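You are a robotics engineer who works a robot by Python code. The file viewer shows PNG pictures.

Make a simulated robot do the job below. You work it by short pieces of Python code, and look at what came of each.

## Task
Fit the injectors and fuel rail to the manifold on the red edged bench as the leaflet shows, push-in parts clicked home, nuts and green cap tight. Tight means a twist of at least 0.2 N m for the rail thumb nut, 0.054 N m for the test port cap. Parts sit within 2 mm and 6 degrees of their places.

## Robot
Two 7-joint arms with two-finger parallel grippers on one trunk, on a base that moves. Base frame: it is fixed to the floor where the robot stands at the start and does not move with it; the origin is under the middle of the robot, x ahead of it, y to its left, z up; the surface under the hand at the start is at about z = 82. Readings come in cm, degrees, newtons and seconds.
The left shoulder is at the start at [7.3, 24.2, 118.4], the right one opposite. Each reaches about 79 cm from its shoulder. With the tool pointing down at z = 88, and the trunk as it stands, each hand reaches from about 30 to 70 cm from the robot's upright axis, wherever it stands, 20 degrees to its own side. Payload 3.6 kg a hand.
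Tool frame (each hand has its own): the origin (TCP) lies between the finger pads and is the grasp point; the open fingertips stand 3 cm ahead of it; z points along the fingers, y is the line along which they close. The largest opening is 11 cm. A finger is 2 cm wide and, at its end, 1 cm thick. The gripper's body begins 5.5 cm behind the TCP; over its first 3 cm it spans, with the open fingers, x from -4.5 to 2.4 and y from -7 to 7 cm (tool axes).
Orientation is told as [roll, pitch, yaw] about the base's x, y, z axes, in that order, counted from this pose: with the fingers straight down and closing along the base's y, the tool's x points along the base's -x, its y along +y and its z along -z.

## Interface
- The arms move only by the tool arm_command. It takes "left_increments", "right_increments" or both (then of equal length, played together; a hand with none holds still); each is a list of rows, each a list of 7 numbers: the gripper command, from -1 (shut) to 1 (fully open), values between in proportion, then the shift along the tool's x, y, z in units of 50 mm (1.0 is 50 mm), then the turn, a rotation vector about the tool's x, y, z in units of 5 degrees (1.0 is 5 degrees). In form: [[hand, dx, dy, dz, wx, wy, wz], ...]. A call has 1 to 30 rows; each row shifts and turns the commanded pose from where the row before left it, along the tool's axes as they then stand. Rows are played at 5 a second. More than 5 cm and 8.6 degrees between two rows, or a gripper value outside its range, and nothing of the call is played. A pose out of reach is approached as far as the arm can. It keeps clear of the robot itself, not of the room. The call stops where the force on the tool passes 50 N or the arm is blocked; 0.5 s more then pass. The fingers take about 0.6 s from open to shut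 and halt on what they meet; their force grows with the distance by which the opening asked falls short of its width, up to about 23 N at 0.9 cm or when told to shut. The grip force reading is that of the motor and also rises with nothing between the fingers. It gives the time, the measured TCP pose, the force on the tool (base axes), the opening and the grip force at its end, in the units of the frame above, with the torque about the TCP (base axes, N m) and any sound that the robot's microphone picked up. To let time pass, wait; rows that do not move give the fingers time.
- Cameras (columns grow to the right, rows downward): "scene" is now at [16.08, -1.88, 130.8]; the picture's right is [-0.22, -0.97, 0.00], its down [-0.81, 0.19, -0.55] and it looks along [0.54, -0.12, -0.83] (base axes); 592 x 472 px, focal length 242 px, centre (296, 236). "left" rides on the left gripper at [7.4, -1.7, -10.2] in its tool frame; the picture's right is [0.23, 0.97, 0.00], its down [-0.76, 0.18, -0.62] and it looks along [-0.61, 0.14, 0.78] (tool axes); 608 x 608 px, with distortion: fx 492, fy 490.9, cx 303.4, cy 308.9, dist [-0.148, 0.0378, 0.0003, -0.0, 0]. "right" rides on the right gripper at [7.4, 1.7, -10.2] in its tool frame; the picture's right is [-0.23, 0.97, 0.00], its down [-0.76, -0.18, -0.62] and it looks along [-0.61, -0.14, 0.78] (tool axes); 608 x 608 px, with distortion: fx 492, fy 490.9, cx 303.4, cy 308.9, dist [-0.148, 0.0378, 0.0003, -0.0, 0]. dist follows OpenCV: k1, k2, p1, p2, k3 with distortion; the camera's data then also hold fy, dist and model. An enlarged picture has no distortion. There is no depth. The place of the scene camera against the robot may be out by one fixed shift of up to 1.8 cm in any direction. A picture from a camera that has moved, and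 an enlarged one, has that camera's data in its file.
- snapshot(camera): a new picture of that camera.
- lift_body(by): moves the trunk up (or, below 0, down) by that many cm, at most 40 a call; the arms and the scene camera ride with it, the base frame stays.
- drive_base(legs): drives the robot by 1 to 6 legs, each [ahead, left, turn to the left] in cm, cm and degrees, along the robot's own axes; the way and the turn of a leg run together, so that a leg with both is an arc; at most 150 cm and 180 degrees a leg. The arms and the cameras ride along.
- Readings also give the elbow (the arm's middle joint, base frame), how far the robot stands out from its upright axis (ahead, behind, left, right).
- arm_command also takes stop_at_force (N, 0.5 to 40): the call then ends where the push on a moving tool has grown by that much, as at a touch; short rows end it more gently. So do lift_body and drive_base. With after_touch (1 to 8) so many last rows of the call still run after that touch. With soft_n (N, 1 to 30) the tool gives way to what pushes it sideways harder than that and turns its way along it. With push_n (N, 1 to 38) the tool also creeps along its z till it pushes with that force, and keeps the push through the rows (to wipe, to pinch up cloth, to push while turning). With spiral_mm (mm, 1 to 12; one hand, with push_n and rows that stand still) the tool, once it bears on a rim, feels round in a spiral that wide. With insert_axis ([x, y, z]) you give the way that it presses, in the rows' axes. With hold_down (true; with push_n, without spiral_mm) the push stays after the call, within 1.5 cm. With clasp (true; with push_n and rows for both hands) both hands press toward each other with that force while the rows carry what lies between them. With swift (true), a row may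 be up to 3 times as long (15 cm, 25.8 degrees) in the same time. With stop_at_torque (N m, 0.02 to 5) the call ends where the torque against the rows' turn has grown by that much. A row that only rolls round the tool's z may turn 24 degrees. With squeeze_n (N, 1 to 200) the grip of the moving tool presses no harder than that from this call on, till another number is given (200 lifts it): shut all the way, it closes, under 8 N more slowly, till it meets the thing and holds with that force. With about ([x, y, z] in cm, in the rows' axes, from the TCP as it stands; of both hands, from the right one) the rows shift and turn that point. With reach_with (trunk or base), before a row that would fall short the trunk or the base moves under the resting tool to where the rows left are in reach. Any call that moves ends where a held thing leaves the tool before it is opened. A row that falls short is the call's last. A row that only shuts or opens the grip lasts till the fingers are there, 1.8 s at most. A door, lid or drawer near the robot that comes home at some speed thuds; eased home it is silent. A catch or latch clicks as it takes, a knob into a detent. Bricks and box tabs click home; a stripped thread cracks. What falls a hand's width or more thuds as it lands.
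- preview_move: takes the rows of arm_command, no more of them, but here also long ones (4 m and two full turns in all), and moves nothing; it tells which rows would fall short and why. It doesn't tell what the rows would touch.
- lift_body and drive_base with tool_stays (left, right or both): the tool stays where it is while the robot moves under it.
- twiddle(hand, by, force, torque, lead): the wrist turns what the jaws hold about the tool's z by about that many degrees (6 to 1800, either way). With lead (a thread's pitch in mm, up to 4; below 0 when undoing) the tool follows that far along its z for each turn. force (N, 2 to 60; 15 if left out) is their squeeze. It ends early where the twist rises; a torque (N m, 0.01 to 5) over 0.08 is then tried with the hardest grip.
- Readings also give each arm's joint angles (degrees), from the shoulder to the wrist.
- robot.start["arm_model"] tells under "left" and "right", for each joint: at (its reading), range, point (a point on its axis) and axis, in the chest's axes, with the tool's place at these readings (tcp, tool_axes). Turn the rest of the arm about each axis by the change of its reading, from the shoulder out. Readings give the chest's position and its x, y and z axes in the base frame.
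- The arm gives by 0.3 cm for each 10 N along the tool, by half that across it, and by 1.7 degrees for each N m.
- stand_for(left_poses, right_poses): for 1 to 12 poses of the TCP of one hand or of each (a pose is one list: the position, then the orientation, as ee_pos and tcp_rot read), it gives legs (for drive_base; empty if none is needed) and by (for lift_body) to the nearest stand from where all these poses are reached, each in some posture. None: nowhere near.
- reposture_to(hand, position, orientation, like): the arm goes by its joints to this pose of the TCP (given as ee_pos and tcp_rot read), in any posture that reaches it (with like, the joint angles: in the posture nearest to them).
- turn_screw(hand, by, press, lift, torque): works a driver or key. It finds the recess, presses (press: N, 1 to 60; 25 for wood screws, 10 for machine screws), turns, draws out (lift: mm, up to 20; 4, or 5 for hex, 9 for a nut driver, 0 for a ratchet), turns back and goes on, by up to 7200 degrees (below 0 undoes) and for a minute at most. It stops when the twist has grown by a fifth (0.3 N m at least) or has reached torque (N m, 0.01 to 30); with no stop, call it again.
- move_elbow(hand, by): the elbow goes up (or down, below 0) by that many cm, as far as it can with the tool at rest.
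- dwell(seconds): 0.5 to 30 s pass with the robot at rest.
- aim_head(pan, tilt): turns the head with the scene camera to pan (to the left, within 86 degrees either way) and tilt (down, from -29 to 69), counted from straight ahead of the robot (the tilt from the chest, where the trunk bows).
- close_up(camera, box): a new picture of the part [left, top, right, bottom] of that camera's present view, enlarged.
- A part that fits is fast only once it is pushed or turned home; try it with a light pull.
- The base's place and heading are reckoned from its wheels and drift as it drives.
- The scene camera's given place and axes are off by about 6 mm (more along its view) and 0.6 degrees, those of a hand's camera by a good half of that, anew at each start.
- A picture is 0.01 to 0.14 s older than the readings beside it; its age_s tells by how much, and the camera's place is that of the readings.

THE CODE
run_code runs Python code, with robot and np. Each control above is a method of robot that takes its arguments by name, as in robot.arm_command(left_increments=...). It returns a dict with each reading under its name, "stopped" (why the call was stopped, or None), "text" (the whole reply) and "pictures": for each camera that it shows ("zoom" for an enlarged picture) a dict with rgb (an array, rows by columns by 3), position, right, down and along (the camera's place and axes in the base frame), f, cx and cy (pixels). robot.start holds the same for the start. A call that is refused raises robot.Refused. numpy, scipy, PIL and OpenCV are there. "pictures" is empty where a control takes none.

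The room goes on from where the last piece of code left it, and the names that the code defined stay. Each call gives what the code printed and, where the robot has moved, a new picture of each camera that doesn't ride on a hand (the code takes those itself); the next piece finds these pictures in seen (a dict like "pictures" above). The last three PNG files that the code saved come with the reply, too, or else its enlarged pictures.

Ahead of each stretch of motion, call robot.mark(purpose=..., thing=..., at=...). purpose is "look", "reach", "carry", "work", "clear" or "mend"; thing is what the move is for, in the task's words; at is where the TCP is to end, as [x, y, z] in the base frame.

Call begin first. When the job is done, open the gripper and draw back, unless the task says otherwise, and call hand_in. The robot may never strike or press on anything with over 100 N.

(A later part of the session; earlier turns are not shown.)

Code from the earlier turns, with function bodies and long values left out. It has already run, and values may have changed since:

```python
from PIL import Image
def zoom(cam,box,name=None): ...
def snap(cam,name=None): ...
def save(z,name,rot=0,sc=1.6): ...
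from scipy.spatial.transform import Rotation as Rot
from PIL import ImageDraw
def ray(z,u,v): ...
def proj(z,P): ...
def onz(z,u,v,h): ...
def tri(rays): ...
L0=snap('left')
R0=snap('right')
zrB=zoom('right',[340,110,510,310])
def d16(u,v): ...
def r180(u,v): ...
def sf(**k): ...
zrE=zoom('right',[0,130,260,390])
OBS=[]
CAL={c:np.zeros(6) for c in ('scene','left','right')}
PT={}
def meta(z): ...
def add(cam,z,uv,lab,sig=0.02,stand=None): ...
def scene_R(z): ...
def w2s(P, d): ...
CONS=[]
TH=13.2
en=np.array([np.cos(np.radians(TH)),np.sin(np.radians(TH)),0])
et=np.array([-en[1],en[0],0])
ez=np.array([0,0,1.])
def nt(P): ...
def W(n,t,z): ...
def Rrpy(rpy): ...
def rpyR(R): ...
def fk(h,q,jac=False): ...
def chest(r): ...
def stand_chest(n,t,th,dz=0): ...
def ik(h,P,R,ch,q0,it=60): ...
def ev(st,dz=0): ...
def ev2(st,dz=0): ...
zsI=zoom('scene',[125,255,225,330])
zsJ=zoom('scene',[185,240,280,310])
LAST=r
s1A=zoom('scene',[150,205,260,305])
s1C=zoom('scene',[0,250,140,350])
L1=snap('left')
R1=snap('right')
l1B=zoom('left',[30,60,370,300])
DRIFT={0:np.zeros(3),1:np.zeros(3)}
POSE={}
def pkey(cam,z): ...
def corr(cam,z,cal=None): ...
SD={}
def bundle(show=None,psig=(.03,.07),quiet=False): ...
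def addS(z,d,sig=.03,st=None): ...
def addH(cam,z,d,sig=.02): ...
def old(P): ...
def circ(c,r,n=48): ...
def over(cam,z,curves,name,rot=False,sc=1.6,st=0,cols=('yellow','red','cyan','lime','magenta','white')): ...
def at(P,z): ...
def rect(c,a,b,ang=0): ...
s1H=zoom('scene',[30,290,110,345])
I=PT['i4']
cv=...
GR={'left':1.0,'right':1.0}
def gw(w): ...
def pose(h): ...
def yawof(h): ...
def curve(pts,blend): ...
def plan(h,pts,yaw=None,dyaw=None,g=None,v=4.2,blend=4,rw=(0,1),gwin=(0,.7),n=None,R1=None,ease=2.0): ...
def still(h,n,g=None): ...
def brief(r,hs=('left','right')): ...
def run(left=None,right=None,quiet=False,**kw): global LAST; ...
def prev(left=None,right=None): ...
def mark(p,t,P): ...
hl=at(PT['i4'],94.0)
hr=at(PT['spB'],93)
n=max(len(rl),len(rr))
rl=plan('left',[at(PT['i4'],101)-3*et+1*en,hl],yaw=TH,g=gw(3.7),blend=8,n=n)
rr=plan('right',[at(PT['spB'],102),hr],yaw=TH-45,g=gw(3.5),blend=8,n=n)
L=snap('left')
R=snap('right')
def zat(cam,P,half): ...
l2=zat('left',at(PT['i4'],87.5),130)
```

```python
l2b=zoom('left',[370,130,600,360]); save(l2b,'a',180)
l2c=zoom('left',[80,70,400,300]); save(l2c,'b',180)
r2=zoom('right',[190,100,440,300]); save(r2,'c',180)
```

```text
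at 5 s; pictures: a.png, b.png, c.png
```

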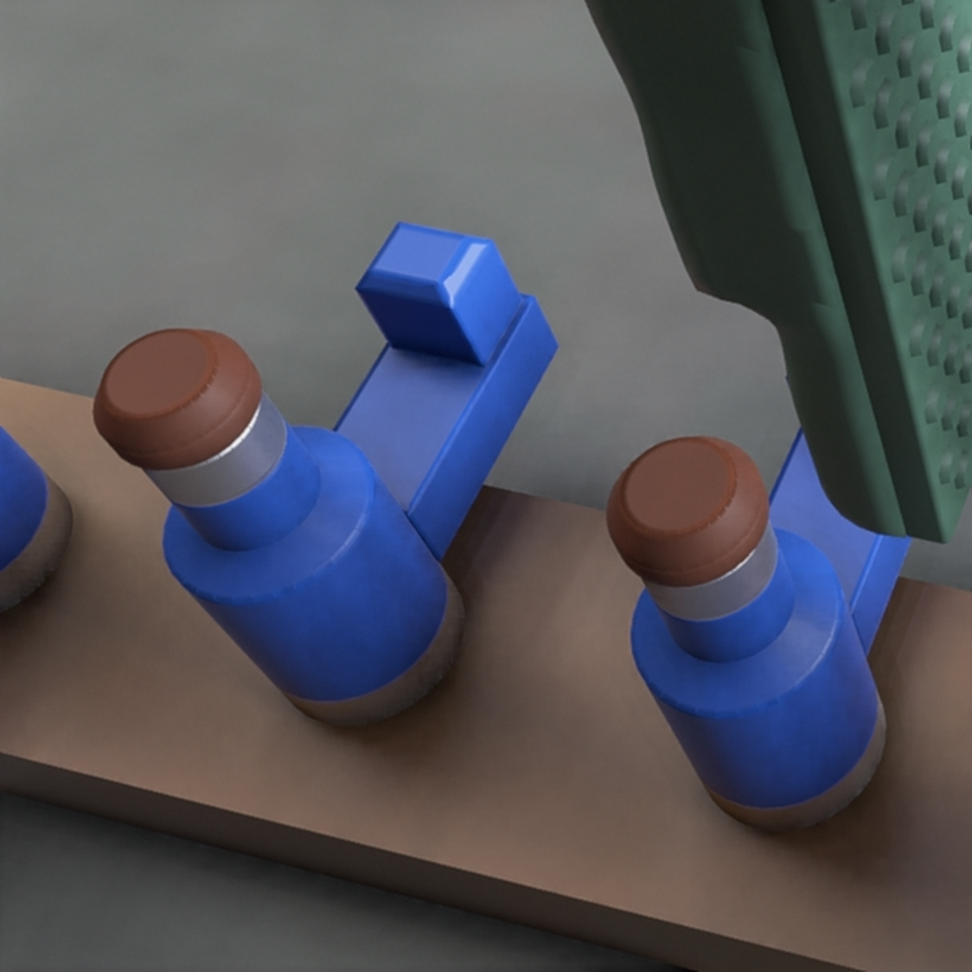

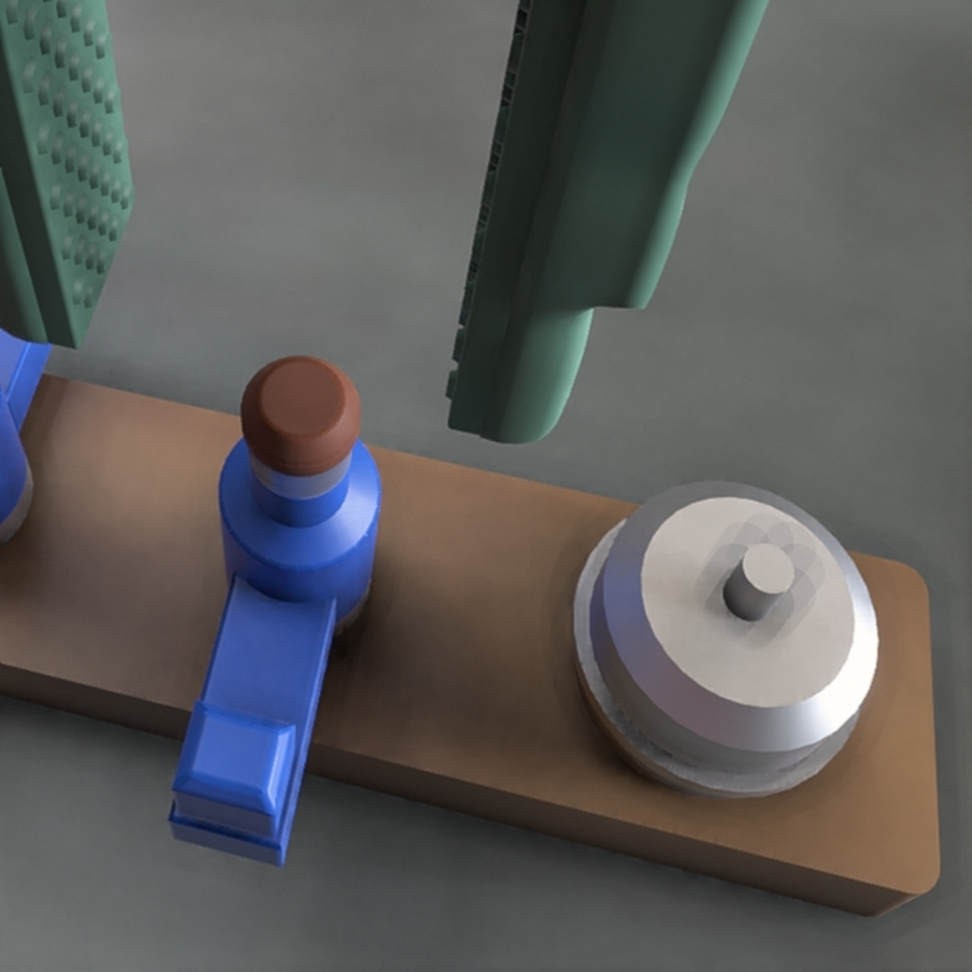

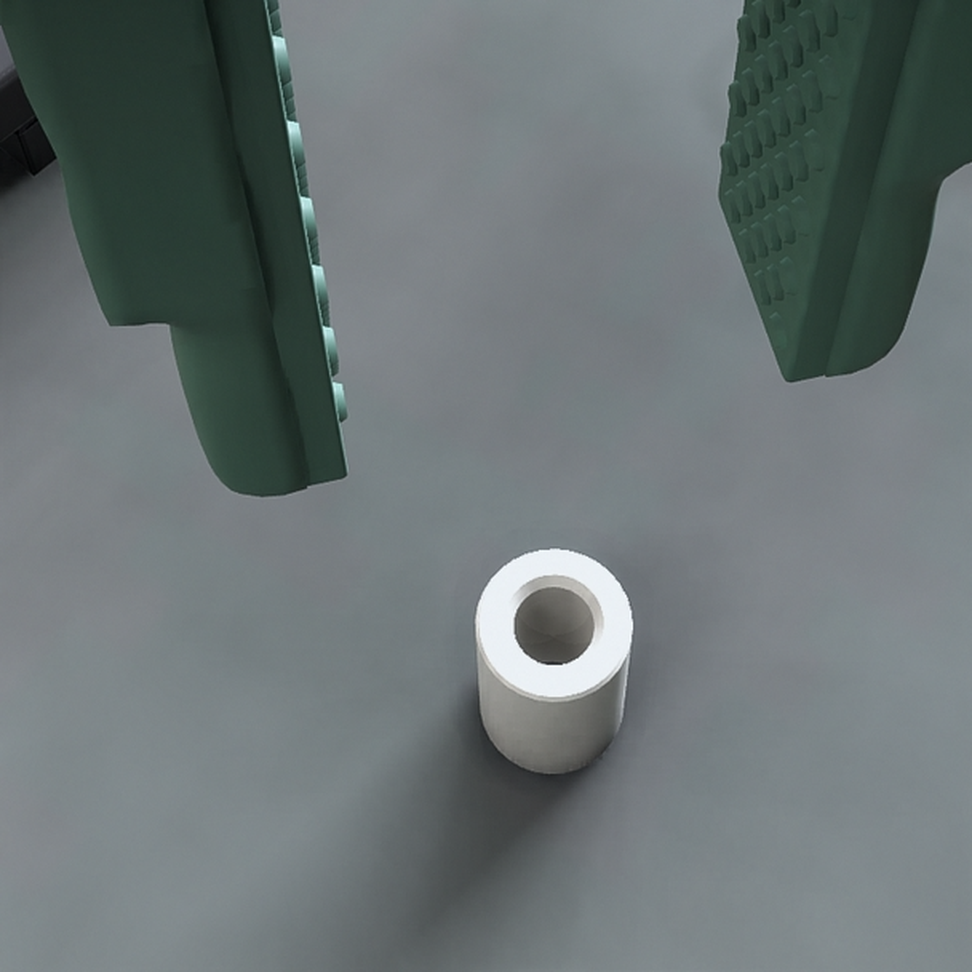

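```python
def camtool(h,z,r):
    R=Rrpy(r[h+'_tcp_rot']); A=np.c_[z['right'],z['down'],z['along']]; return R.T@(z['position']-np.array(r[h+'_ee_pos'])),R.T@A
CT={'left':camtool('left',l2,LAST),'right':camtool('right',r2,LAST)}
print(CT['left'][0],camtool('left',L0,robot.start)[0],CT['right'][0],camtool('right',R0,robot.start)[0])
FO=[]
def addF(h,z,uv,sx,sy,w):
    A=np.c_[z['right'],z['down'],z['along']]; d=np.linalg.solve(A,ray(z,*r180(*uv))[1]); FO.append((h,d/d[2],sx,sy,w))
addF('left',l2c,(77,347),1,1,3.68);addF('left',l2c,(134,194),-1,1,3.68);addF('left',l2c,(449,428),1,-1,3.68)
addF('left',l1B,(680,486),1,-1,11);addF('left',l1B,(679,326),-1,-1,11)
addF('right',r2,(347,475),1,1,3.51);addF('right',r2,(788,382),1,-1,3.51);addF('right',r2,(719,195),-1,-1,3.51)
addF('right',zrE,(465,513),1,-1,11);addF('right',zrE,(378,354),-1,-1,11);addF('right',zrB,(257,639),1,1,11)
def fres(cal,fp):
    out=[]
    for h,d,sx,sy,w in FO:
        c=cal[1 if h=='left' else 2]; q=CT[h][1].T@(np.array([sx*fp[0],sy*(w/2+fp[1]),fp[2]])-CT[h][0])-c[:3]
        q=q-np.cross(np.radians(c[3:]),q); out+=list((q[:2]-d[:2]*q[2])/.03)
    return np.r_[out,(fp[2]-3)/.1,fp[1]/.15]
FP=np.array([.8,0,3.])
import inspect
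def bundle(show=None,psig=(.03,.07),quiet=False):
    global FP
    from collections import Counter
    cnt=Counter(o['lab'] for o in OBS); labs=sorted(l for l in cnt if cnt[l]>1 or l in PT)
    obs=[o for o in OBS if o['lab'] in labs]; cams=['scene','left','right']
    for l in labs:
        if l not in PT: PT[l]=tri([ray(corr(o['cam'],o['z']),*o['uv']) for o in obs if o['lab']==l])[0]
    for o in obs:
        if 'dc' not in o:
            z=o['z']; A=np.c_[z['right'],z['down'],z['along']];U,_,Vt=np.linalg.svd(A);o['A']=U@Vt
            _,d=ray(z,*o['uv']); dc=np.linalg.solve(A,d); o['dc']=dc/dc[2]
    keys=sorted({pkey(o['cam'],o['z']) for o in obs}); nk=len(keys)
    ki=np.array([keys.index(pkey(o['cam'],o['z'])) for o in obs]); ci=np.array([cams.index(o['cam']) for o in obs]); li=np.array([labs.index(o['lab']) for o in obs])
    st=np.array([o['st'] for o in obs]); A=np.array([o['A'] for o in obs]); C=np.array([o['z']['position'] for o in obs],float); dc=np.array([o['dc'] for o in obs]); sg=np.array([o['sig'] for o in obs])
    x0=np.concatenate([CAL[c] for c in cams]+[DRIFT[1],FP]+[POSE.get(k,np.zeros(6)) for k in keys]+[PT[l] for l in labs]); P0=np.array([PT[l] for l in labs]); K=24
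    cache={}
    def res(x,raw=False):
        cal=x[:18].reshape(3,6); d=x[18:21]; po=x[K:K+6*nk].reshape(nk,6); P=x[K+6*nk:].reshape(-1,3)
        Q=P[li].copy(); c,s=np.cos(np.radians(d[2])),np.sin(np.radians(d[2])); m=st==1
        q=Q[m,:2]-[53,-23]; Q[m,:2]=q@np.array([[c,s],[-s,c]])+[53,-23]+d[:2]
        cc=cal[ci]+po[ki]; q=np.einsum('nji,nj->ni',A,Q-C)-cc[:,:3]; w=np.radians(cc[:,3:]); wq=np.cross(w,q); q=q-wq+.5*np.cross(w,wq)
        e=q[:,:2]-dc[:,:2]*q[:,2:]
        if raw: return e
        Pd=dict(zip(labs,P)); kk=x[:K].tobytes()
        if kk not in cache: cache[kk]=fres(cal,x[21:24])
        return np.concatenate([(e/sg[:,None]).ravel(),cache[kk],cal[0]/[1.2,1.2,1.2,.45,.45,.45],(cal[1:]/[.2,.2,.3,.25,.25,.25]).ravel(),d/2,(po/np.repeat(psig,3)).ravel(),(P-P0).ravel()/20]+[np.atleast_1d(f(Pd)) for f in CONS])
    x=x0.copy()
    for it in range(3):
        r0=res(x); J=np.empty((len(r0),len(x)))
        for i in range(len(x)):
            xx=x.copy(); xx[i]+=1e-4; J[:,i]=(res(xx)-r0)/1e-4
        H=J.T@J; x=x-np.linalg.solve(H,J.T@r0)
    sd=np.sqrt(np.diag(np.linalg.inv(H)))
    for i,c in enumerate(cams): CAL[c]=x[6*i:6*i+6].copy()
    DRIFT[1]=x[18:21].copy(); FP=x[21:24].copy()
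    for i,k in enumerate(keys): POSE[k]=x[K+6*i:K+6+6*i].copy()
    for i,l in enumerate(labs): PT[l]=x[K+6*nk+3*i:][:3].copy(); SD[l]=sd[K+6*nk+3*i:][:3]
    e=np.linalg.norm(res(x,True),axis=1)
    print('chi2',round(float(res(x)@res(x)),1),'dof',len(r0)-len(x)-3*len(labs),'drift',DRIFT[1],'finger',FP,'fres',np.abs(fres(x[:18].reshape(3,6),FP)).max().round(1))
    if not quiet:
        for i,c in enumerate(cams): print(c,CAL[c],sd[6*i:6*i+6])
    for i,l in enumerate(labs):
        if show is None or l in show: print(l,nt(PT[l]),SD[l],'n',int((li==i).sum()),'maxres',round(e[li==i].max(),3))
    for o,ee in zip(obs,e):
        if ee>3*o['sig']: print('OUT',o['lab'],o['cam'],round(ee,3))
addH('left',l2,dict(i4=(518,392),c4=(439,832)))
addH('left',l2b,dict(i2=(160,374),i3=(682,485),c2=(416,253)))
addH('left',l2c,dict(reg=(768,568)))
addH('right',r2,dict(spB=(554.5,622.5)))
addS(s1H,dict(c4=(281,485),c3=(130,84),i4=(250,222)),.04)
addS(s1C,dict(c2=(78,347)),.05)
addS(zsJ,dict(c4=(420,423),c3=(69,261)),.04,1)
for k,uv in dict(c1=(103,375),c2=(242,124),c3=(397,63)).items(): add('scene',zsI,uv,k,.04,1)
PT['c1']=PT['i1']-3.2*en-2.3*ez
CONS.append(lambda P:[(P['c3'][2]-P[k][2])/.02 for k in ('c1','c2','c4')])
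bundle()
for i in '1234': d=nt(PT['c'+i])-nt(PT['i'+i]); print(i,d,np.degrees(np.arctan(d[1]/d[0])))
```

```text
[  7.486  -1.71  -10.187] [  7.34  -1.55 -10.37] [  7.296   1.777 -10.216] [  7.35   1.78 -10.28]
chi2 180.1 dof 177 drift [-0.153  0.527  0.216] finger [0.971 0.105 3.006] fres 1.2
scene [ 1.26   0.729 -1.135 -0.22   0.097 -0.03 ] [0.055 0.079 0.098 0.094 0.079 0.069]
left [-0.112 -0.1    0.15   0.034 -0.029 -0.118] [0.027 0.061 0.103 0.112 0.089 0.071]
right [ 0.077 -0.174 -0.634 -0.257 -0.039  0.156] [0.028 0.06  0.091 0.091 0.085 0.062]
Lc1 [62.593 -5.065 83.386] [0.074 0.05  0.14 ] n 3 maxres 0.024
Lcap [ 63.88  -20.485  85.39 ] [0.065 0.037 0.13 ] n 5 maxres 0.023
Lnut1 [ 64.53  -22.743  86.59 ] [0.064 0.036 0.129] n 6 maxres 0.026
Lnut2 [ 64.547 -27.66   86.565] [0.071 0.036 0.134] n 4 maxres 0.025
b1 [ 44.718 -23.985  88.227] [0.05  0.034 0.116] n 4 maxres 0.051
b2 [ 44.693 -31.176  88.22 ] [0.051 0.032 0.117] n 3 maxres 0.041
b3 [ 44.636 -38.372  88.227] [0.048 0.03  0.116] n 5 maxres 0.033
b4 [ 44.598 -45.578  88.226] [0.048 0.03  0.116] n 4 maxres 0.025
bolt1 [ 43.172 -18.272  83.24 ] [0.055 0.039 0.124] n 3 maxres 0.046
bolt2 [ 43.002 -51.267  83.388] [0.051 0.036 0.145] n 2 maxres 0.054
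box [ 75.312 -70.238  85.828] [0.165 0.055 0.203] n 3 maxres 0.035
c1 [36.499 12.78  87.137] [0.079 0.075 0.129] n 1 maxres 0.0
c2 [43.063  7.529 87.139] [0.069 0.067 0.128] n 3 maxres 0.045
c3 [43.125  2.349 87.137] [0.067 0.057 0.127] n 3 maxres 0.049
c4 [36.441 -2.908 87.148] [0.057 0.046 0.127] n 3 maxres 0.101
cap [58.613 -5.108 83.911] [0.069 0.048 0.134] n 4 maxres 0.083
cup [ 45.8   -85.935  86.884] [0.072 0.097 0.163] n 3 maxres 0.041
h1 [ 49.999 -65.084  84.128] [0.058 0.046 0.135] n 4 maxres 0.044
h2 [ 49.922 -79.454  84.106] [0.071 0.075 0.159] n 3 maxres 0.032
i1 [39.774 12.773 89.413] [0.075 0.069 0.124] n 1 maxres 0.0
i2 [39.788  7.55  89.411] [0.065 0.063 0.124] n 2 maxres 0.026
i3 [39.774  2.346 89.413] [0.061 0.052 0.123] n 4 maxres 0.044
i4 [39.71  -2.848 89.415] [0.059 0.045 0.122] n 5 maxres 0.038
nutA [ 31.72  -46.101  84.323] [0.049 0.04  0.13 ] n 3 maxres 0.017
nutB [ 69.439 -47.036  84.282] [0.076 0.042 0.138] n 4 maxres 0.033
p1 [ 48.7   -27.605  92.076] [0.049 0.03  0.116] n 4 maxres 0.046
p2 [ 48.616 -42.005  92.078] [0.048 0.028 0.116] n 4 maxres 0.038
reg [39.8   -8.542 87.616] [0.055 0.041 0.119] n 5 maxres 0.06
s1 [ 48.697 -27.59   96.174] [0.048 0.03  0.113] n 4 maxres 0.045
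s2 [ 48.61  -42.     96.175] [0.047 0.028 0.113] n 4 maxres 0.052
spA [ 37.862 -78.284  84.437] [0.055 0.07  0.144] n 4 maxres 0.095
spB [ 62.531 -77.193  84.499] [0.063 0.058 0.153] n 6 maxres 0.053
tp [ 46.091 -58.468  86.781] [0.052 0.038 0.127] n 4 maxres 0.033
1 [-3.275  0.007 -2.276] -0.11850199556202667
2 [ 3.275 -0.021 -2.272] -0.37193028646729387
3 [ 3.351  0.003 -2.276] 0.05053561193397886
4 [-3.27  -0.059 -2.267] 1.0383546329003408
at 5 s; pictures: none, as the robot has not moved
```

```python
M=np.diag([1.,-1,1])
rd1={'left_ee_pos':[58.74,-17.25,113.02],'left_tcp_rot':[-0.2,0,20.8],'right_ee_pos':[57.44,-49.68,118.59],'right_tcp_rot':[0,0,20.6]}
CTS=[]
def addct(h,z,r):
    c,A=camtool(h,z,r)
    if h=='right': c=M@c; A=M@A@np.diag([-1.,1,1])
    CTS.append((c,A)); return c,A
for h,z,r_ in [('left',L0,robot.start),('right',R0,robot.start),('left',L1,rd1),('right',R1,rd1),('left',l2,LAST),('right',r2,LAST)]:
    c,A=addct(h,z,r_); print(h,c,np.degrees(np.arctan2(A[0,0],A[1,0])).round(2),np.degrees(np.arcsin(A[2,0])).round(2),np.degrees(np.arccos(A[2,2])).round(2))
def setct():
    c=np.mean([a for a,b in CTS],0); A=Rot.from_matrix([b for a,b in CTS]).mean().as_matrix()
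    c=np.clip(c,[7.35,-1.75,-10.25],[7.45,-1.65,-10.15])
    az=np.arctan2(A[0,0],A[1,0]); ti=np.arccos(A[2,2]); rt=np.array([np.sin(az),np.cos(az),0]); al=np.array([-np.cos(az)*np.sin(ti),np.sin(az)*np.sin(ti),np.cos(ti)])
    A=np.c_[rt,np.cross(al,rt),al]
    CT['left']=(c,A); CT['right']=(M@c,M@A@np.diag([-1.,1,1])); print(c,np.degrees([az,ti]))
setct()
def tcpcam(h,z):
    A=np.c_[z['right'],z['down'],z['along']];U,_,Vt=np.linalg.svd(A);R=U@Vt@CT[h][1].T
    return np.array(z['position'])-R@CT[h][0],R
def play(p,R,rows):
    for r_ in rows: p=p+R@np.array(r_[1:4])*5; R=R@Rot.from_rotvec(np.radians(np.array(r_[4:])*5)).as_matrix()
    return p,R
for h,za,zb,rows in [('left',L1,l2,rl),('right',R1,r2,rr)]:
    p,R_=play(*tcpcam(h,za),rows); q,Q=tcpcam(h,zb); print(h,'pred',p,rpyR(R_),'cam',q,rpyR(Q),'read',LAST[h+'_ee_pos'],LAST[h+'_tcp_rot'])
    cp,cR_=chest(LAST); P,T=fk(h,LAST[h+'_joint angles']); print('  fk',cp+cR_@P,rpyR(cR_@T))
r_=robot.snapshot(camera='left'); print(r_.keys()); print(r_['text']); print(meta(r_['pictures']['left'])); print(meta(l2))
for k,v in POSE.items(): print(k[:4],v)
```

```text
left [  7.34  -1.55 -10.37] 13.18 0.09 38.57
right [  7.35  -1.78 -10.28] 13.13 0.04 38.48
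left [  7.32   -1.62  -10.284] 12.91 -0.12 38.54
right [  7.41   -1.631 -10.31 ] 13.08 -0.07 38.53
left [  7.486  -1.71  -10.187] 13.09 -0.15 38.58
right [  7.296  -1.777 -10.216] 13.23 -0.05 38.6
[  7.367  -1.678 -10.25 ] [13.106 38.55 ]
left pred [39.432  6.681 94.097] [ 0.107  0.058 13.006] cam [39.385  6.516 94.001] [ 0.15   0.107 13.184] read [39.5, 6.55, 94.06] [0.0, 0.1, 13.2]
  fk [39.416  6.694 93.988] [ 0.142  0.091 13.128]
right pred [ 78.934 -61.02   93.067] [ -0.074  -0.029 -31.78 ] cam [ 78.899 -60.988  93.002] [ -0.16   -0.134 -31.828] read [78.8, -61.01, 93.03] [-0.1, -0.1, -31.7]
  fk [ 78.824 -60.954  93.031] [ -0.175  -0.17  -31.772]
dict_keys(['stopped', 'text', 'taken', 'pictures'])
taken
{'position': array([ 32.62,   3.18, 104.26]), 'right': array([-0.443,  0.897,  0.003]), 'down': array([0.703, 0.345, 0.622]), 'along': array([ 0.557,  0.278, -0.783]), 'f': 492.0, 'cx': 303.4, 'cy': 308.9, 'fy': 490.9, 'dist': array([-0.148,  0.038,  0.   , -0.   ,  0.   ]), 'model': 'radial', 'age_s': 0.086}
{'position': array([ 32.62,   3.18, 104.26]), 'right': array([-0.443,  0.897,  0.003]), 'down': array([0.703, 0.345, 0.622]), 'along': array([ 0.557,  0.278, -0.783]), 'f': 1091.0, 'cx': 294.6, 'cy': 590.5, 'age_s': 0.086}
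('left', np.float64(39.58), np.float64(5.38), np.float64(123.39)) [ 0.005 -0.046  0.012  0.115 -0.025  0.113]
('left', np.float64(52.46), np.float64(-21.33), np.float64(123.31)) [-0.06  -0.034 -0.032  0.02  -0.088 -0.012]
('right', np.float64(26.87), np.float64(-21.28), np.float64(128.9)) [ 0.045  0.017 -0.009 -0.029  0.048 -0.008]
('right', np.float64(49.93), np.float64(-50.76), np.float64(128.9)) [-0.002  0.016  0.012 -0.037  0.001  0.047]
('scene', np.float64(16.08), np.float64(-1.88), np.float64(130.8)) [ 0.038 -0.021  0.003  0.035  0.052  0.001]
('scene', np.float64(33.07), np.float64(-36.39), np.float64(130.8)) [-0.037  0.022 -0.004 -0.04  -0.05  -0.002]
('left', np.float64(32.62), np.float64(3.18), np.float64(104.26)) [ 0.04   0.017 -0.001 -0.049  0.084 -0.067]
('right', np.float64(73.52), np.float64(-55.64), np.float64(103.23)) [ 0.012  0.012  0.004 -0.025  0.022  0.006]
at 5 s; pictures: none, as the robot has not moved
```

```python
EST={}; EVAR={}
def measure(h,r):
    z=robot.snapshot(camera=h)['pictures'][h]; pc,Rc=tcpcam(h,z); cp,cR_=chest(r); P,T=fk(h,r[h+'_joint angles'])
    ps=np.array([r[h+'_ee_pos'],pc,cp+cR_@P]); U,_,Vt=np.linalg.svd(cR_@T)
    w=np.array([.42,.38,.2]); return w@ps,Rot.from_matrix([Rrpy(r[h+'_tcp_rot']),Rc,U@Vt]).mean(w).as_matrix()
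def fuse(h,r,pred=None,q=.04):
    p,R=measure(h,r); mv=.042**2
    if pred is not None and np.linalg.norm(pred[0]-p)<.3:
        pv=EVAR[h]+q*q; k=pv/(pv+mv); innov=p-pred[0]; ir=Rot.from_matrix(R@pred[1].T).as_rotvec()
        p=pred[0]+k*innov; R=Rot.from_rotvec(k*ir).as_matrix()@pred[1]; EVAR[h]=pv*(1-k)
    else: EVAR[h]=mv; innov=None if pred is None else p-pred[0]
    EST[h]=(p,R); return innov
def pose(h): return EST[h]
for h,za,rows in [('left',L1,rl),('right',R1,rr)]:
    EVAR[h]=.05**2; p,R_=tcpcam(h,za); print(fuse(h,LAST,play((p+np.array(rd1[h+'_ee_pos']))/2,Rrpy([0,0,20.75]),rows)),nt(EST[h][0]),rpyR(EST[h][1]))
SREF=meta(s1A)
def fixz(cam,z):
    if cam=='scene':
        if np.linalg.norm(np.array(z['position'])-SREF['position'])<.4 and np.dot(z['along'],SREF['along'])>.9999:
            for k in('position','right','down','along'): z[k]=SREF[k]
        else: print('scene camera moved',z['position'])
    else:
        p,R=EST[cam]; z['position']=p+R@CT[cam][0]; z['right'],z['down'],z['along']=(R@CT[cam][1]).T
    return z
def zoom(cam,box,name=None): return fixz(cam,dict(robot.close_up(camera=cam,box=[float(b) for b in box])['pictures']['zoom']))
def snap(cam,name=None): return fixz(cam,dict(robot.snapshot(camera=cam)['pictures'][cam]))
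for z_ in (l2,l2b,l2c): fixz('left',z_)
fixz('right',r2)
for o in OBS:
    if o['cam']!='scene' and o['z']['position'][2]<110: fixz(o['cam'],o['z']); o.pop('dc',None)
def run(left=None,right=None,quiet=False,**kw):
    global LAST
    d={k:list(v) for k,v in (('left',left),('right',right)) if v}; N=max(len(v) for v in d.values())
    for k in d: d[k]+=[[d[k][-1][0],0,0,0,0,0,0]]*(N-len(d[k]))
    for i in range(0,N,30):
        r=robot.arm_command(**{k+'_increments':v[i:i+30] for k,v in d.items()},**kw); LAST=r
        for k in d: GR[k]=d[k][i:i+30][-1][0]
        if r['stopped']: break
    for k in d:
        free=not r['stopped'] and not any(a in kw for a in('push_n','soft_n','about')) and np.linalg.norm(r[k+'_wrist_force'])<3.5
        inn=fuse(k,r,play(*EST[k],d[k]) if free else None)
        if not quiet: print(k,'est',nt(EST[k][0]),rpyR(EST[k][1])-[0,0,TH],'innov',inn)
    if not quiet: brief(r,list(d))
    return r
def after(r,h):
    global LAST
    LAST=r; fuse(h,r); print(h,'est',nt(EST[h][0]),rpyR(EST[h][1])-[0,0,TH]); brief(r,[h]); return r
bundle(['i4','i3','b1','b4','spB'],psig=(.04,.07))
YM=TH-0.3
g4=at(PT['i4'],PT['i4'][2]-1.9)
mark('reach','injector',g4)
run(plan('left',[at(g4,92),g4],yaw=YM,g=gw(3.2),v=2.2,rw=(0,.4),blend=1))
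l3=zat('left',at(PT['i4'],87),130); save(l3,'a',180)
```

```text
[ 0.076 -0.065 -0.095] [39.879 -2.59  94.052] [ 0.119  0.078 13.171]
[-0.136 -0.089 -0.009] [ 62.878 -77.366  93.022] [ -0.096  -0.089 -31.729]
chi2 143.5 dof 177 drift [-0.111  0.559  0.214] finger [0.971 0.097 2.983] fres 1.0
scene [ 1.232  0.706 -1.113 -0.274  0.076 -0.081] [0.061 0.084 0.101 0.098 0.081 0.071]
left [-0.098 -0.246  0.17  -0.056  0.013 -0.158] [0.028 0.061 0.103 0.115 0.091 0.074]
right [ 0.153 -0.125 -0.586 -0.196 -0.026  0.095] [0.029 0.06  0.092 0.094 0.087 0.065]
b1 [ 44.692 -23.944  88.184] [0.053 0.038 0.118] n 4 maxres 0.043
b4 [ 44.595 -45.541  88.184] [0.05  0.033 0.118] n 4 maxres 0.024
i3 [39.729  2.382 89.37 ] [0.066 0.058 0.125] n 4 maxres 0.043
i4 [39.67  -2.813 89.371] [0.063 0.051 0.124] n 5 maxres 0.034
spB [ 62.617 -77.192  84.376] [0.068 0.063 0.157] n 6 maxres 0.053
left est [39.714 -2.799 87.516] [ 0.138  0.071 -0.426] innov [0.064 0.039 0.072]
left nt [39.761 -2.845 87.55 ] rot [ 0.2  0.1 -0.5] F [0.3, 0.2, 0.6] T [-0.01, -0.01, -0.01] w 3.2 gf 0.1 q [92, 77, -108, 122, 100, -85, 64]
t 7.0 stopped None | left joints allow a turn about the tool's z of: [230.0, -100.0]
at 7 s; pictures: scene, a.png
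```

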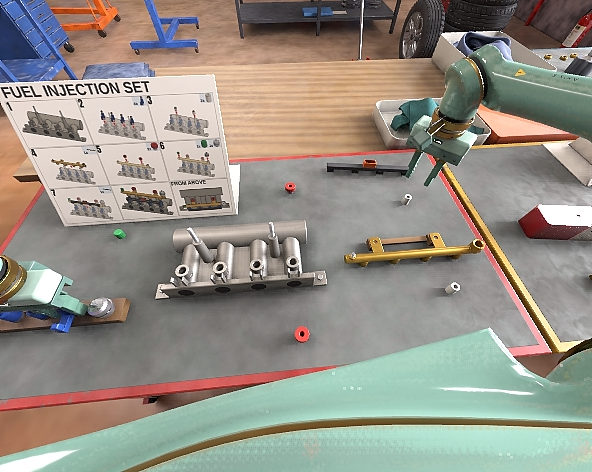

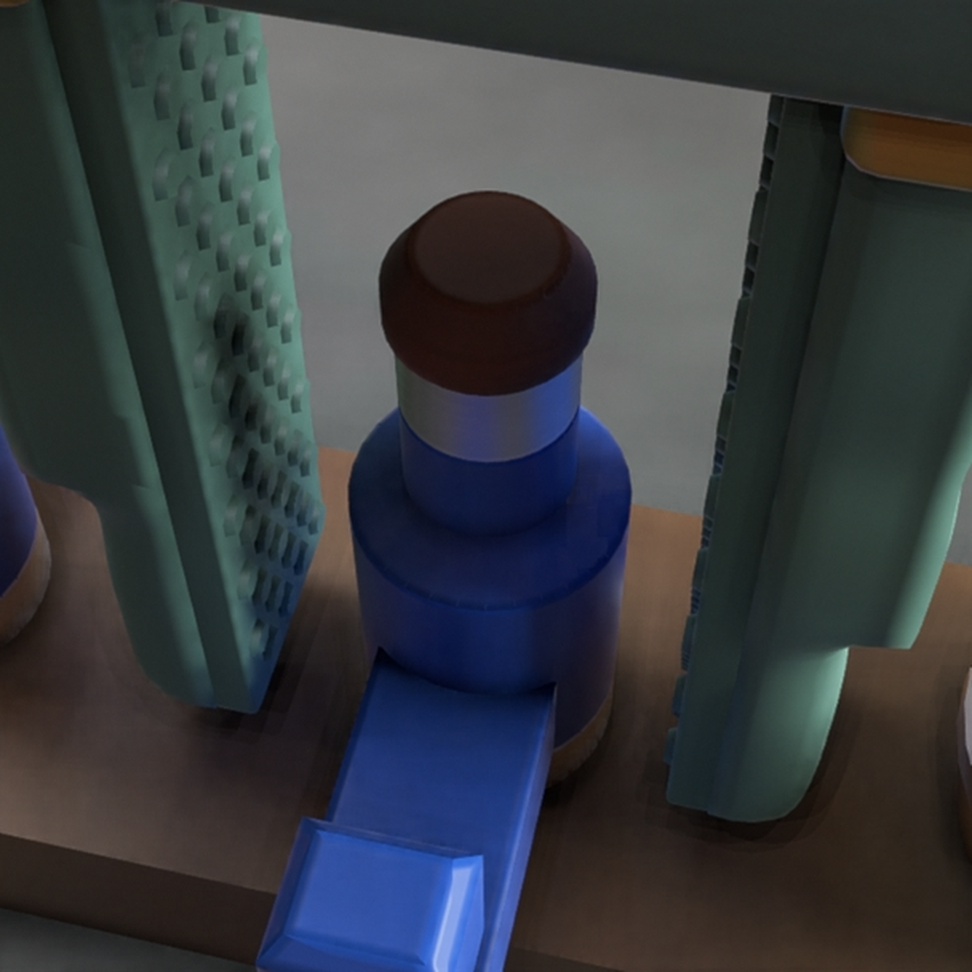

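```python
addH('left',l3,dict(i4=(488,247),c4=(374,892)))
addF('left',l3,(252,711),1,1,3.2);addF('left',l3,(325,523),-1,1,3.2);addF('left',l3,(668,802),1,-1,3.2)
run(still('left',1,-1))
l4=zat('left',at(PT['i4'],87),130); save(l4,'a',180)
GP={'i4':pose('left')}
```

```text
left est [39.695 -2.815 87.542] [ 0.191  0.08  -0.456] innov [-0.025 -0.034  0.043]
left nt [39.688 -2.848 87.46 ] rot [ 0.2  0.1 -0.5] F [0.8, 0.5, -0.1] T [0.02, -0.03, -0.02] w 2.0 gf 23.4 q [92, 77, -107, 123, 100, -85, 64]
t 8.2 stopped None | left joints allow a turn about the tool's z of: [230.0, -100.0]
at 8 s; pictures: scene, a.png
```

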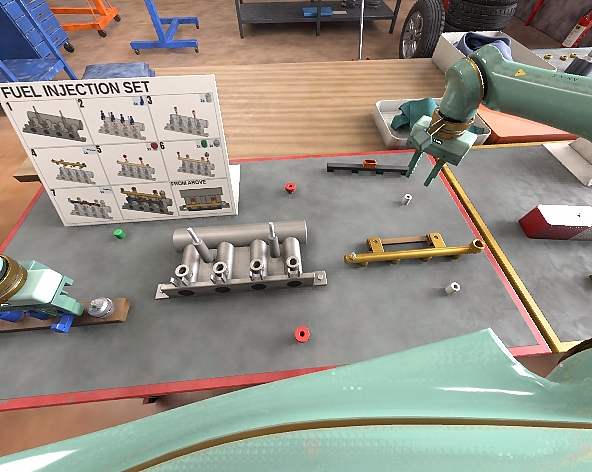

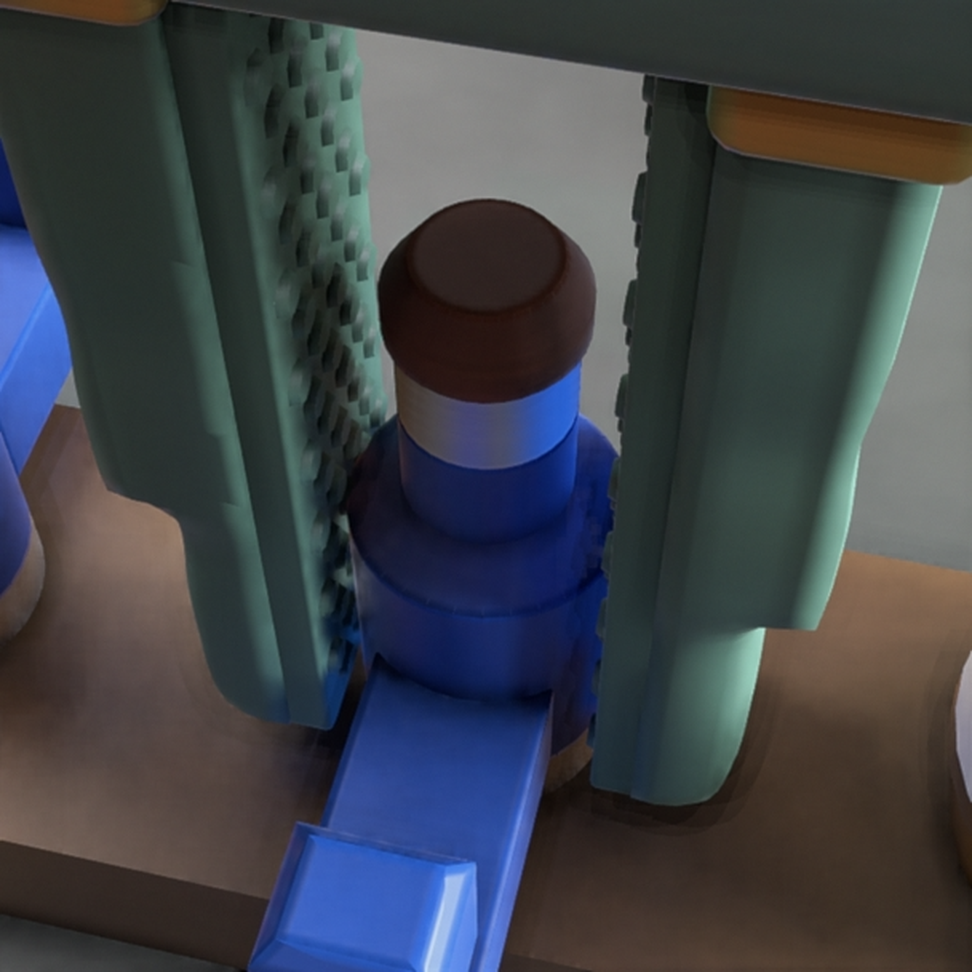

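```python
def intool(h,z,uv,ztool):
    p,R=pose(h); o,d=ray(corr(h,z),*r180(*uv)); o=R.T@(o-p); d=R.T@d; return o+d*(ztool-o[2])/d[2]
bundle(['i4','c4','b4'],psig=(.04,.07),quiet=True)
zt=pose('left')[0][2]-PT['i4'][2]; print(zt,intool('left',l4,(488,255),zt),intool('left',l4,(368,895),zt+2.27))
hb=at(PT['b4'],95.6)
mark('carry','injector',hb)
run(plan('left',[pose('left')[0]+3*ez],v=1.2,ease=1))
save(zoom('scene',[0,250,140,350]),'a')
```

```text
chi2 146.7 dof 187 drift [-0.12   0.561  0.217] finger [0.97  0.098 2.984] fres 1.3
b4 [ 44.602 -45.534  88.206] [0.047 0.03  0.114] n 4 maxres 0.024
c4 [36.422 -2.87  87.132] [0.052 0.042 0.123] n 4 maxres 0.107
i4 [39.687 -2.821 89.406] [0.056 0.041 0.118] n 6 maxres 0.037
-1.864168607878426 [ 0.034 -0.022 -1.864] [ 3.287 -0.044  0.406]
left est [39.666 -2.862 90.517] [-0.125  0.065 -0.504] innov [-0.029 -0.086 -0.042]
left nt [39.677 -2.938 90.47 ] rot [-0.2  0.1 -0.5] F [0.6, 0.4, -1.2] T [0.01, 0.02, 0.05] w 2.0 gf 22.9 q [96, 79, -105, 125, 106, -90, 65]
t 9.2 stopped None | left joints allow a turn about the tool's z of: [230.0, -100.0]
at 9 s; pictures: scene, a.png
```

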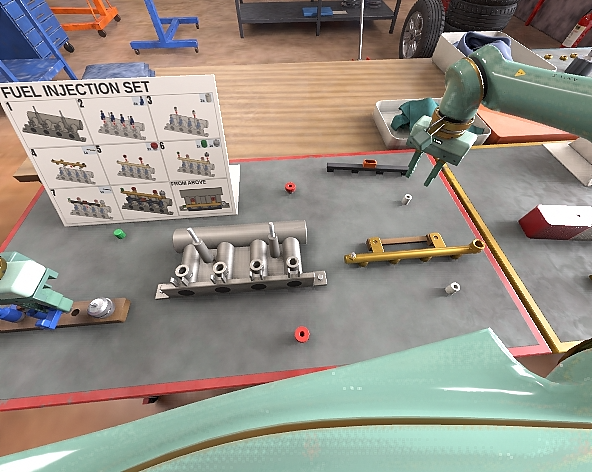

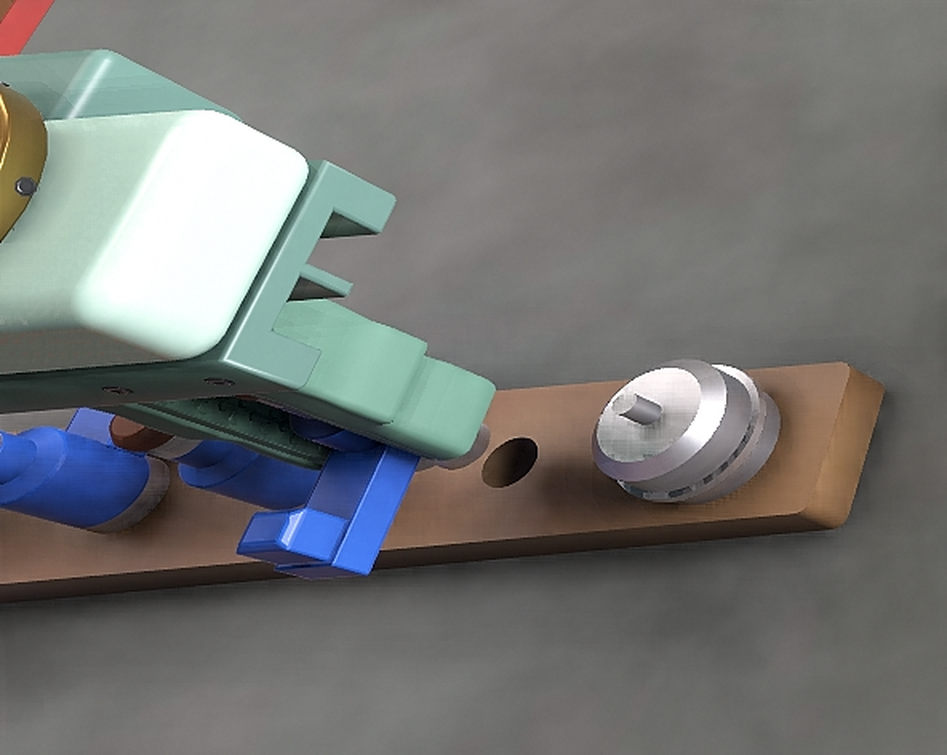

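```python
hb=at(PT['b4'],96.0)
rows=plan('left',[W(39.7,-3.5,97.5),W(43,-41,97.5),hb],yaw=YM,blend=5)
prev(rows)
run(rows)
L=snap('left'); save(L,'a',180)
l5=zoom('left',[150,40,550,400]); save(l5,'b',180)
s5=zat('scene',at(PT['b4'],90),50); save(s5,'c')
```

```text
14 rows: every row is in reach
left est [ 44.625 -45.547  95.948] [-0.023 -0.049 -0.39 ] innov [ 0.041 -0.013 -0.086]
left nt [ 44.731 -45.548  95.92 ] rot [ 0.  -0.1 -0.5] F [0.5, 0.4, -0.4] T [-0.03, 0.02, 0.0] w 2.0 gf 22.8 q [104, 0, -101, 101, 121, -93, 120]
t 12.5 stopped None | left joints allow a turn about the tool's z of: [320.0, -100.0]
at 12 s; pictures: scene, a.png, b.png, c.png
```

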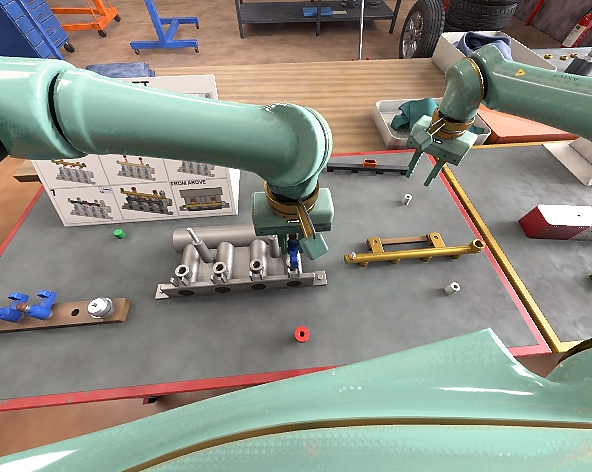

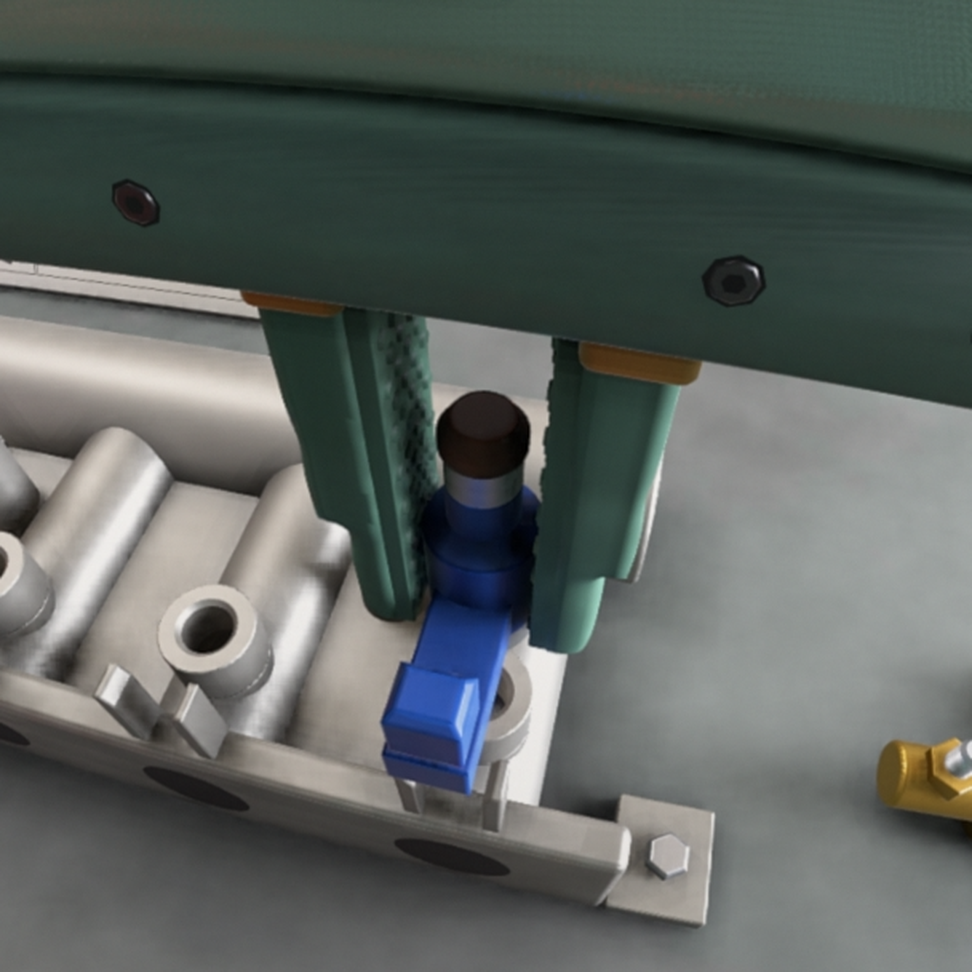

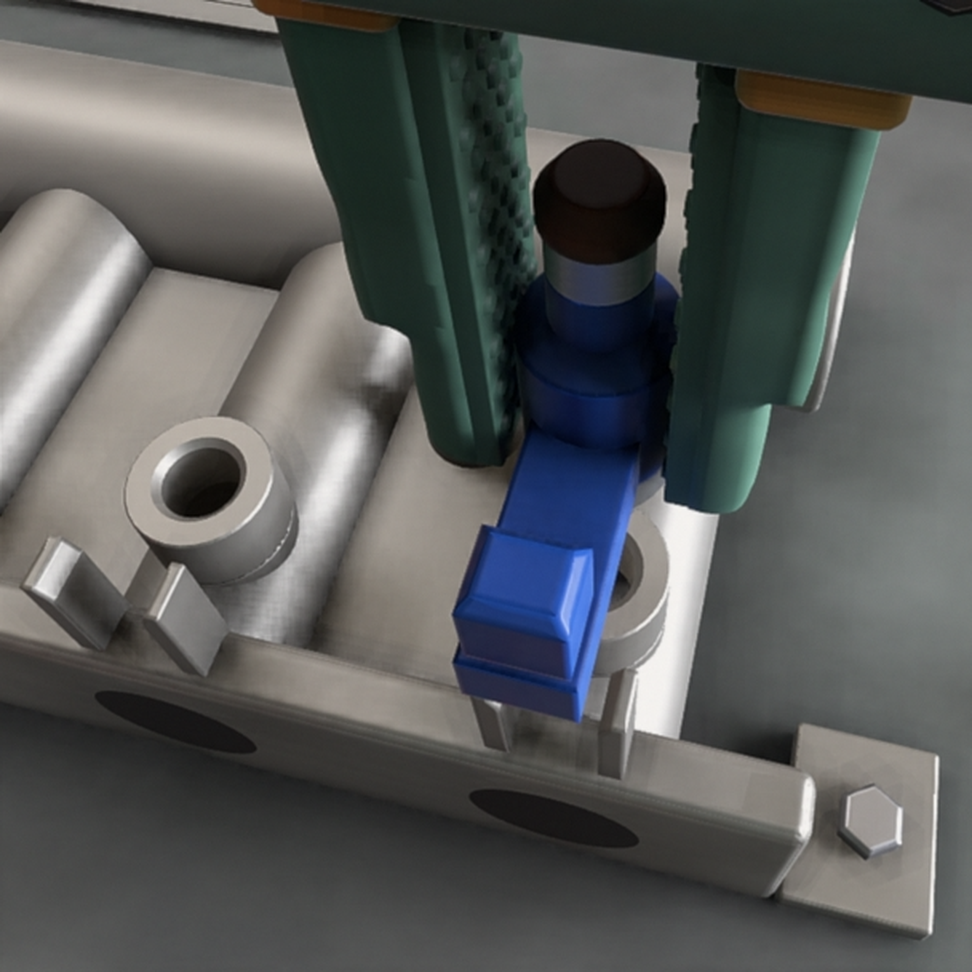

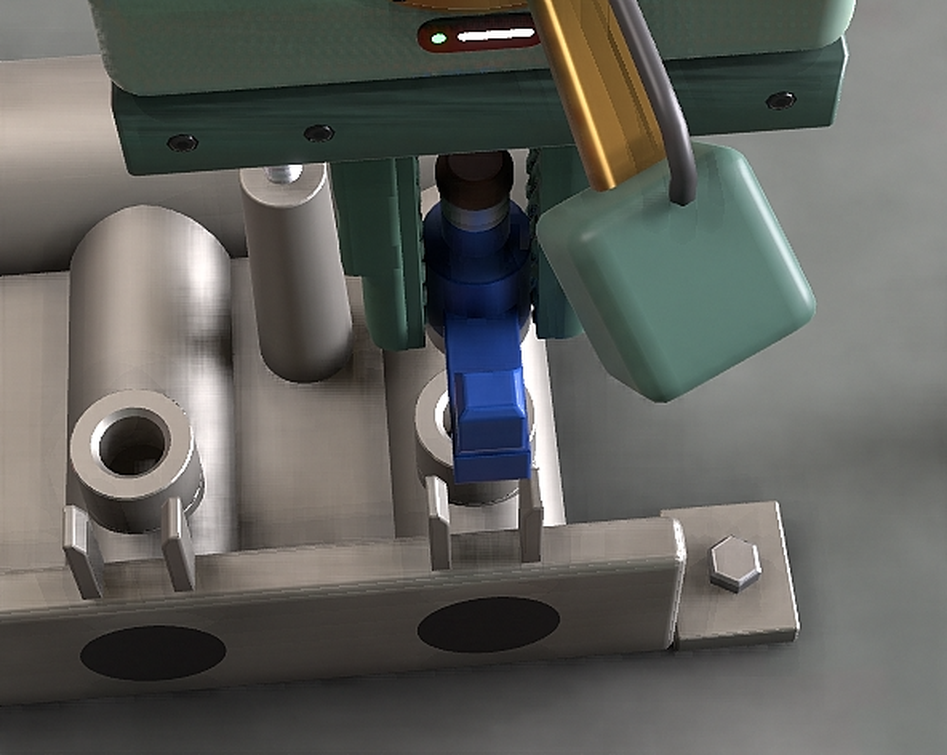

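```python
addH('left',l5,dict(b3=(199,479),bolt2=(873,818),hi=(600,177),hc=(527,577)))
addS(s5,dict(b3=(133,441),bolt2=(735,560),hc=(492,388)))
PT['hi']=pose('left')[0]+1.864*ez
CONS.append(lambda P:[(P['b2']+P['b4']-2*P['b3'])[k]/.02 for k in (0,1)]+[(P['b1']+P['b3']-2*P['b2'])[k]/.02 for k in (0,1)])
bundle(['b1','b2','b3','b4','hc','bolt2'],psig=(.04,.07))
print(intool('left',l5,(600,177),-1.864),intool('left',l5,(527,577),.406))
p,R=pose('left')
def T(h,v): p,R=pose(h); return p+R@np.array(v,float)
cv=[circ(PT['b4'],1.15),circ(PT['b4'],.75),circ(T('left',[0.03,0,.7]),1.0),circ(T('left',[0.03,0,-1.864]),.48),rect(T('left',[3.28,0,.406]),.3,.42,-.3),circ(PT['b3'],1.15)]
over('left',l5,cv,'a',True); over('scene',s5,cv,'b')
```

```text
chi2 165.4 dof 199 drift [-0.133  0.554  0.219] finger [0.97  0.098 2.986] fres 1.3
scene [ 1.231  0.732 -1.106 -0.253  0.069 -0.05 ] [0.058 0.083 0.097 0.093 0.078 0.067]
left [-0.089 -0.226  0.166 -0.007 -0.02  -0.142] [0.025 0.06  0.097 0.103 0.087 0.066]
right [ 0.152 -0.129 -0.587 -0.202 -0.026  0.119] [0.028 0.06  0.088 0.089 0.084 0.061]
b1 [ 44.701 -23.935  88.195] [0.047 0.031 0.11 ] n 4 maxres 0.042
b2 [ 44.67  -31.13   88.193] [0.045 0.028 0.111] n 3 maxres 0.044
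b3 [ 44.634 -38.327  88.198] [0.044 0.026 0.111] n 7 maxres 0.082
b4 [ 44.595 -45.526  88.191] [0.045 0.028 0.111] n 4 maxres 0.023
bolt2 [ 43.013 -51.209  83.274] [0.048 0.03  0.128] n 4 maxres 0.056
hc [ 41.256 -45.636  95.691] [0.085 0.045 0.209] n 2 maxres 0.05
[ 0.035 -0.055 -1.864] [ 3.327 -0.1    0.406]
at 12 s; pictures: a.png, b.png
```

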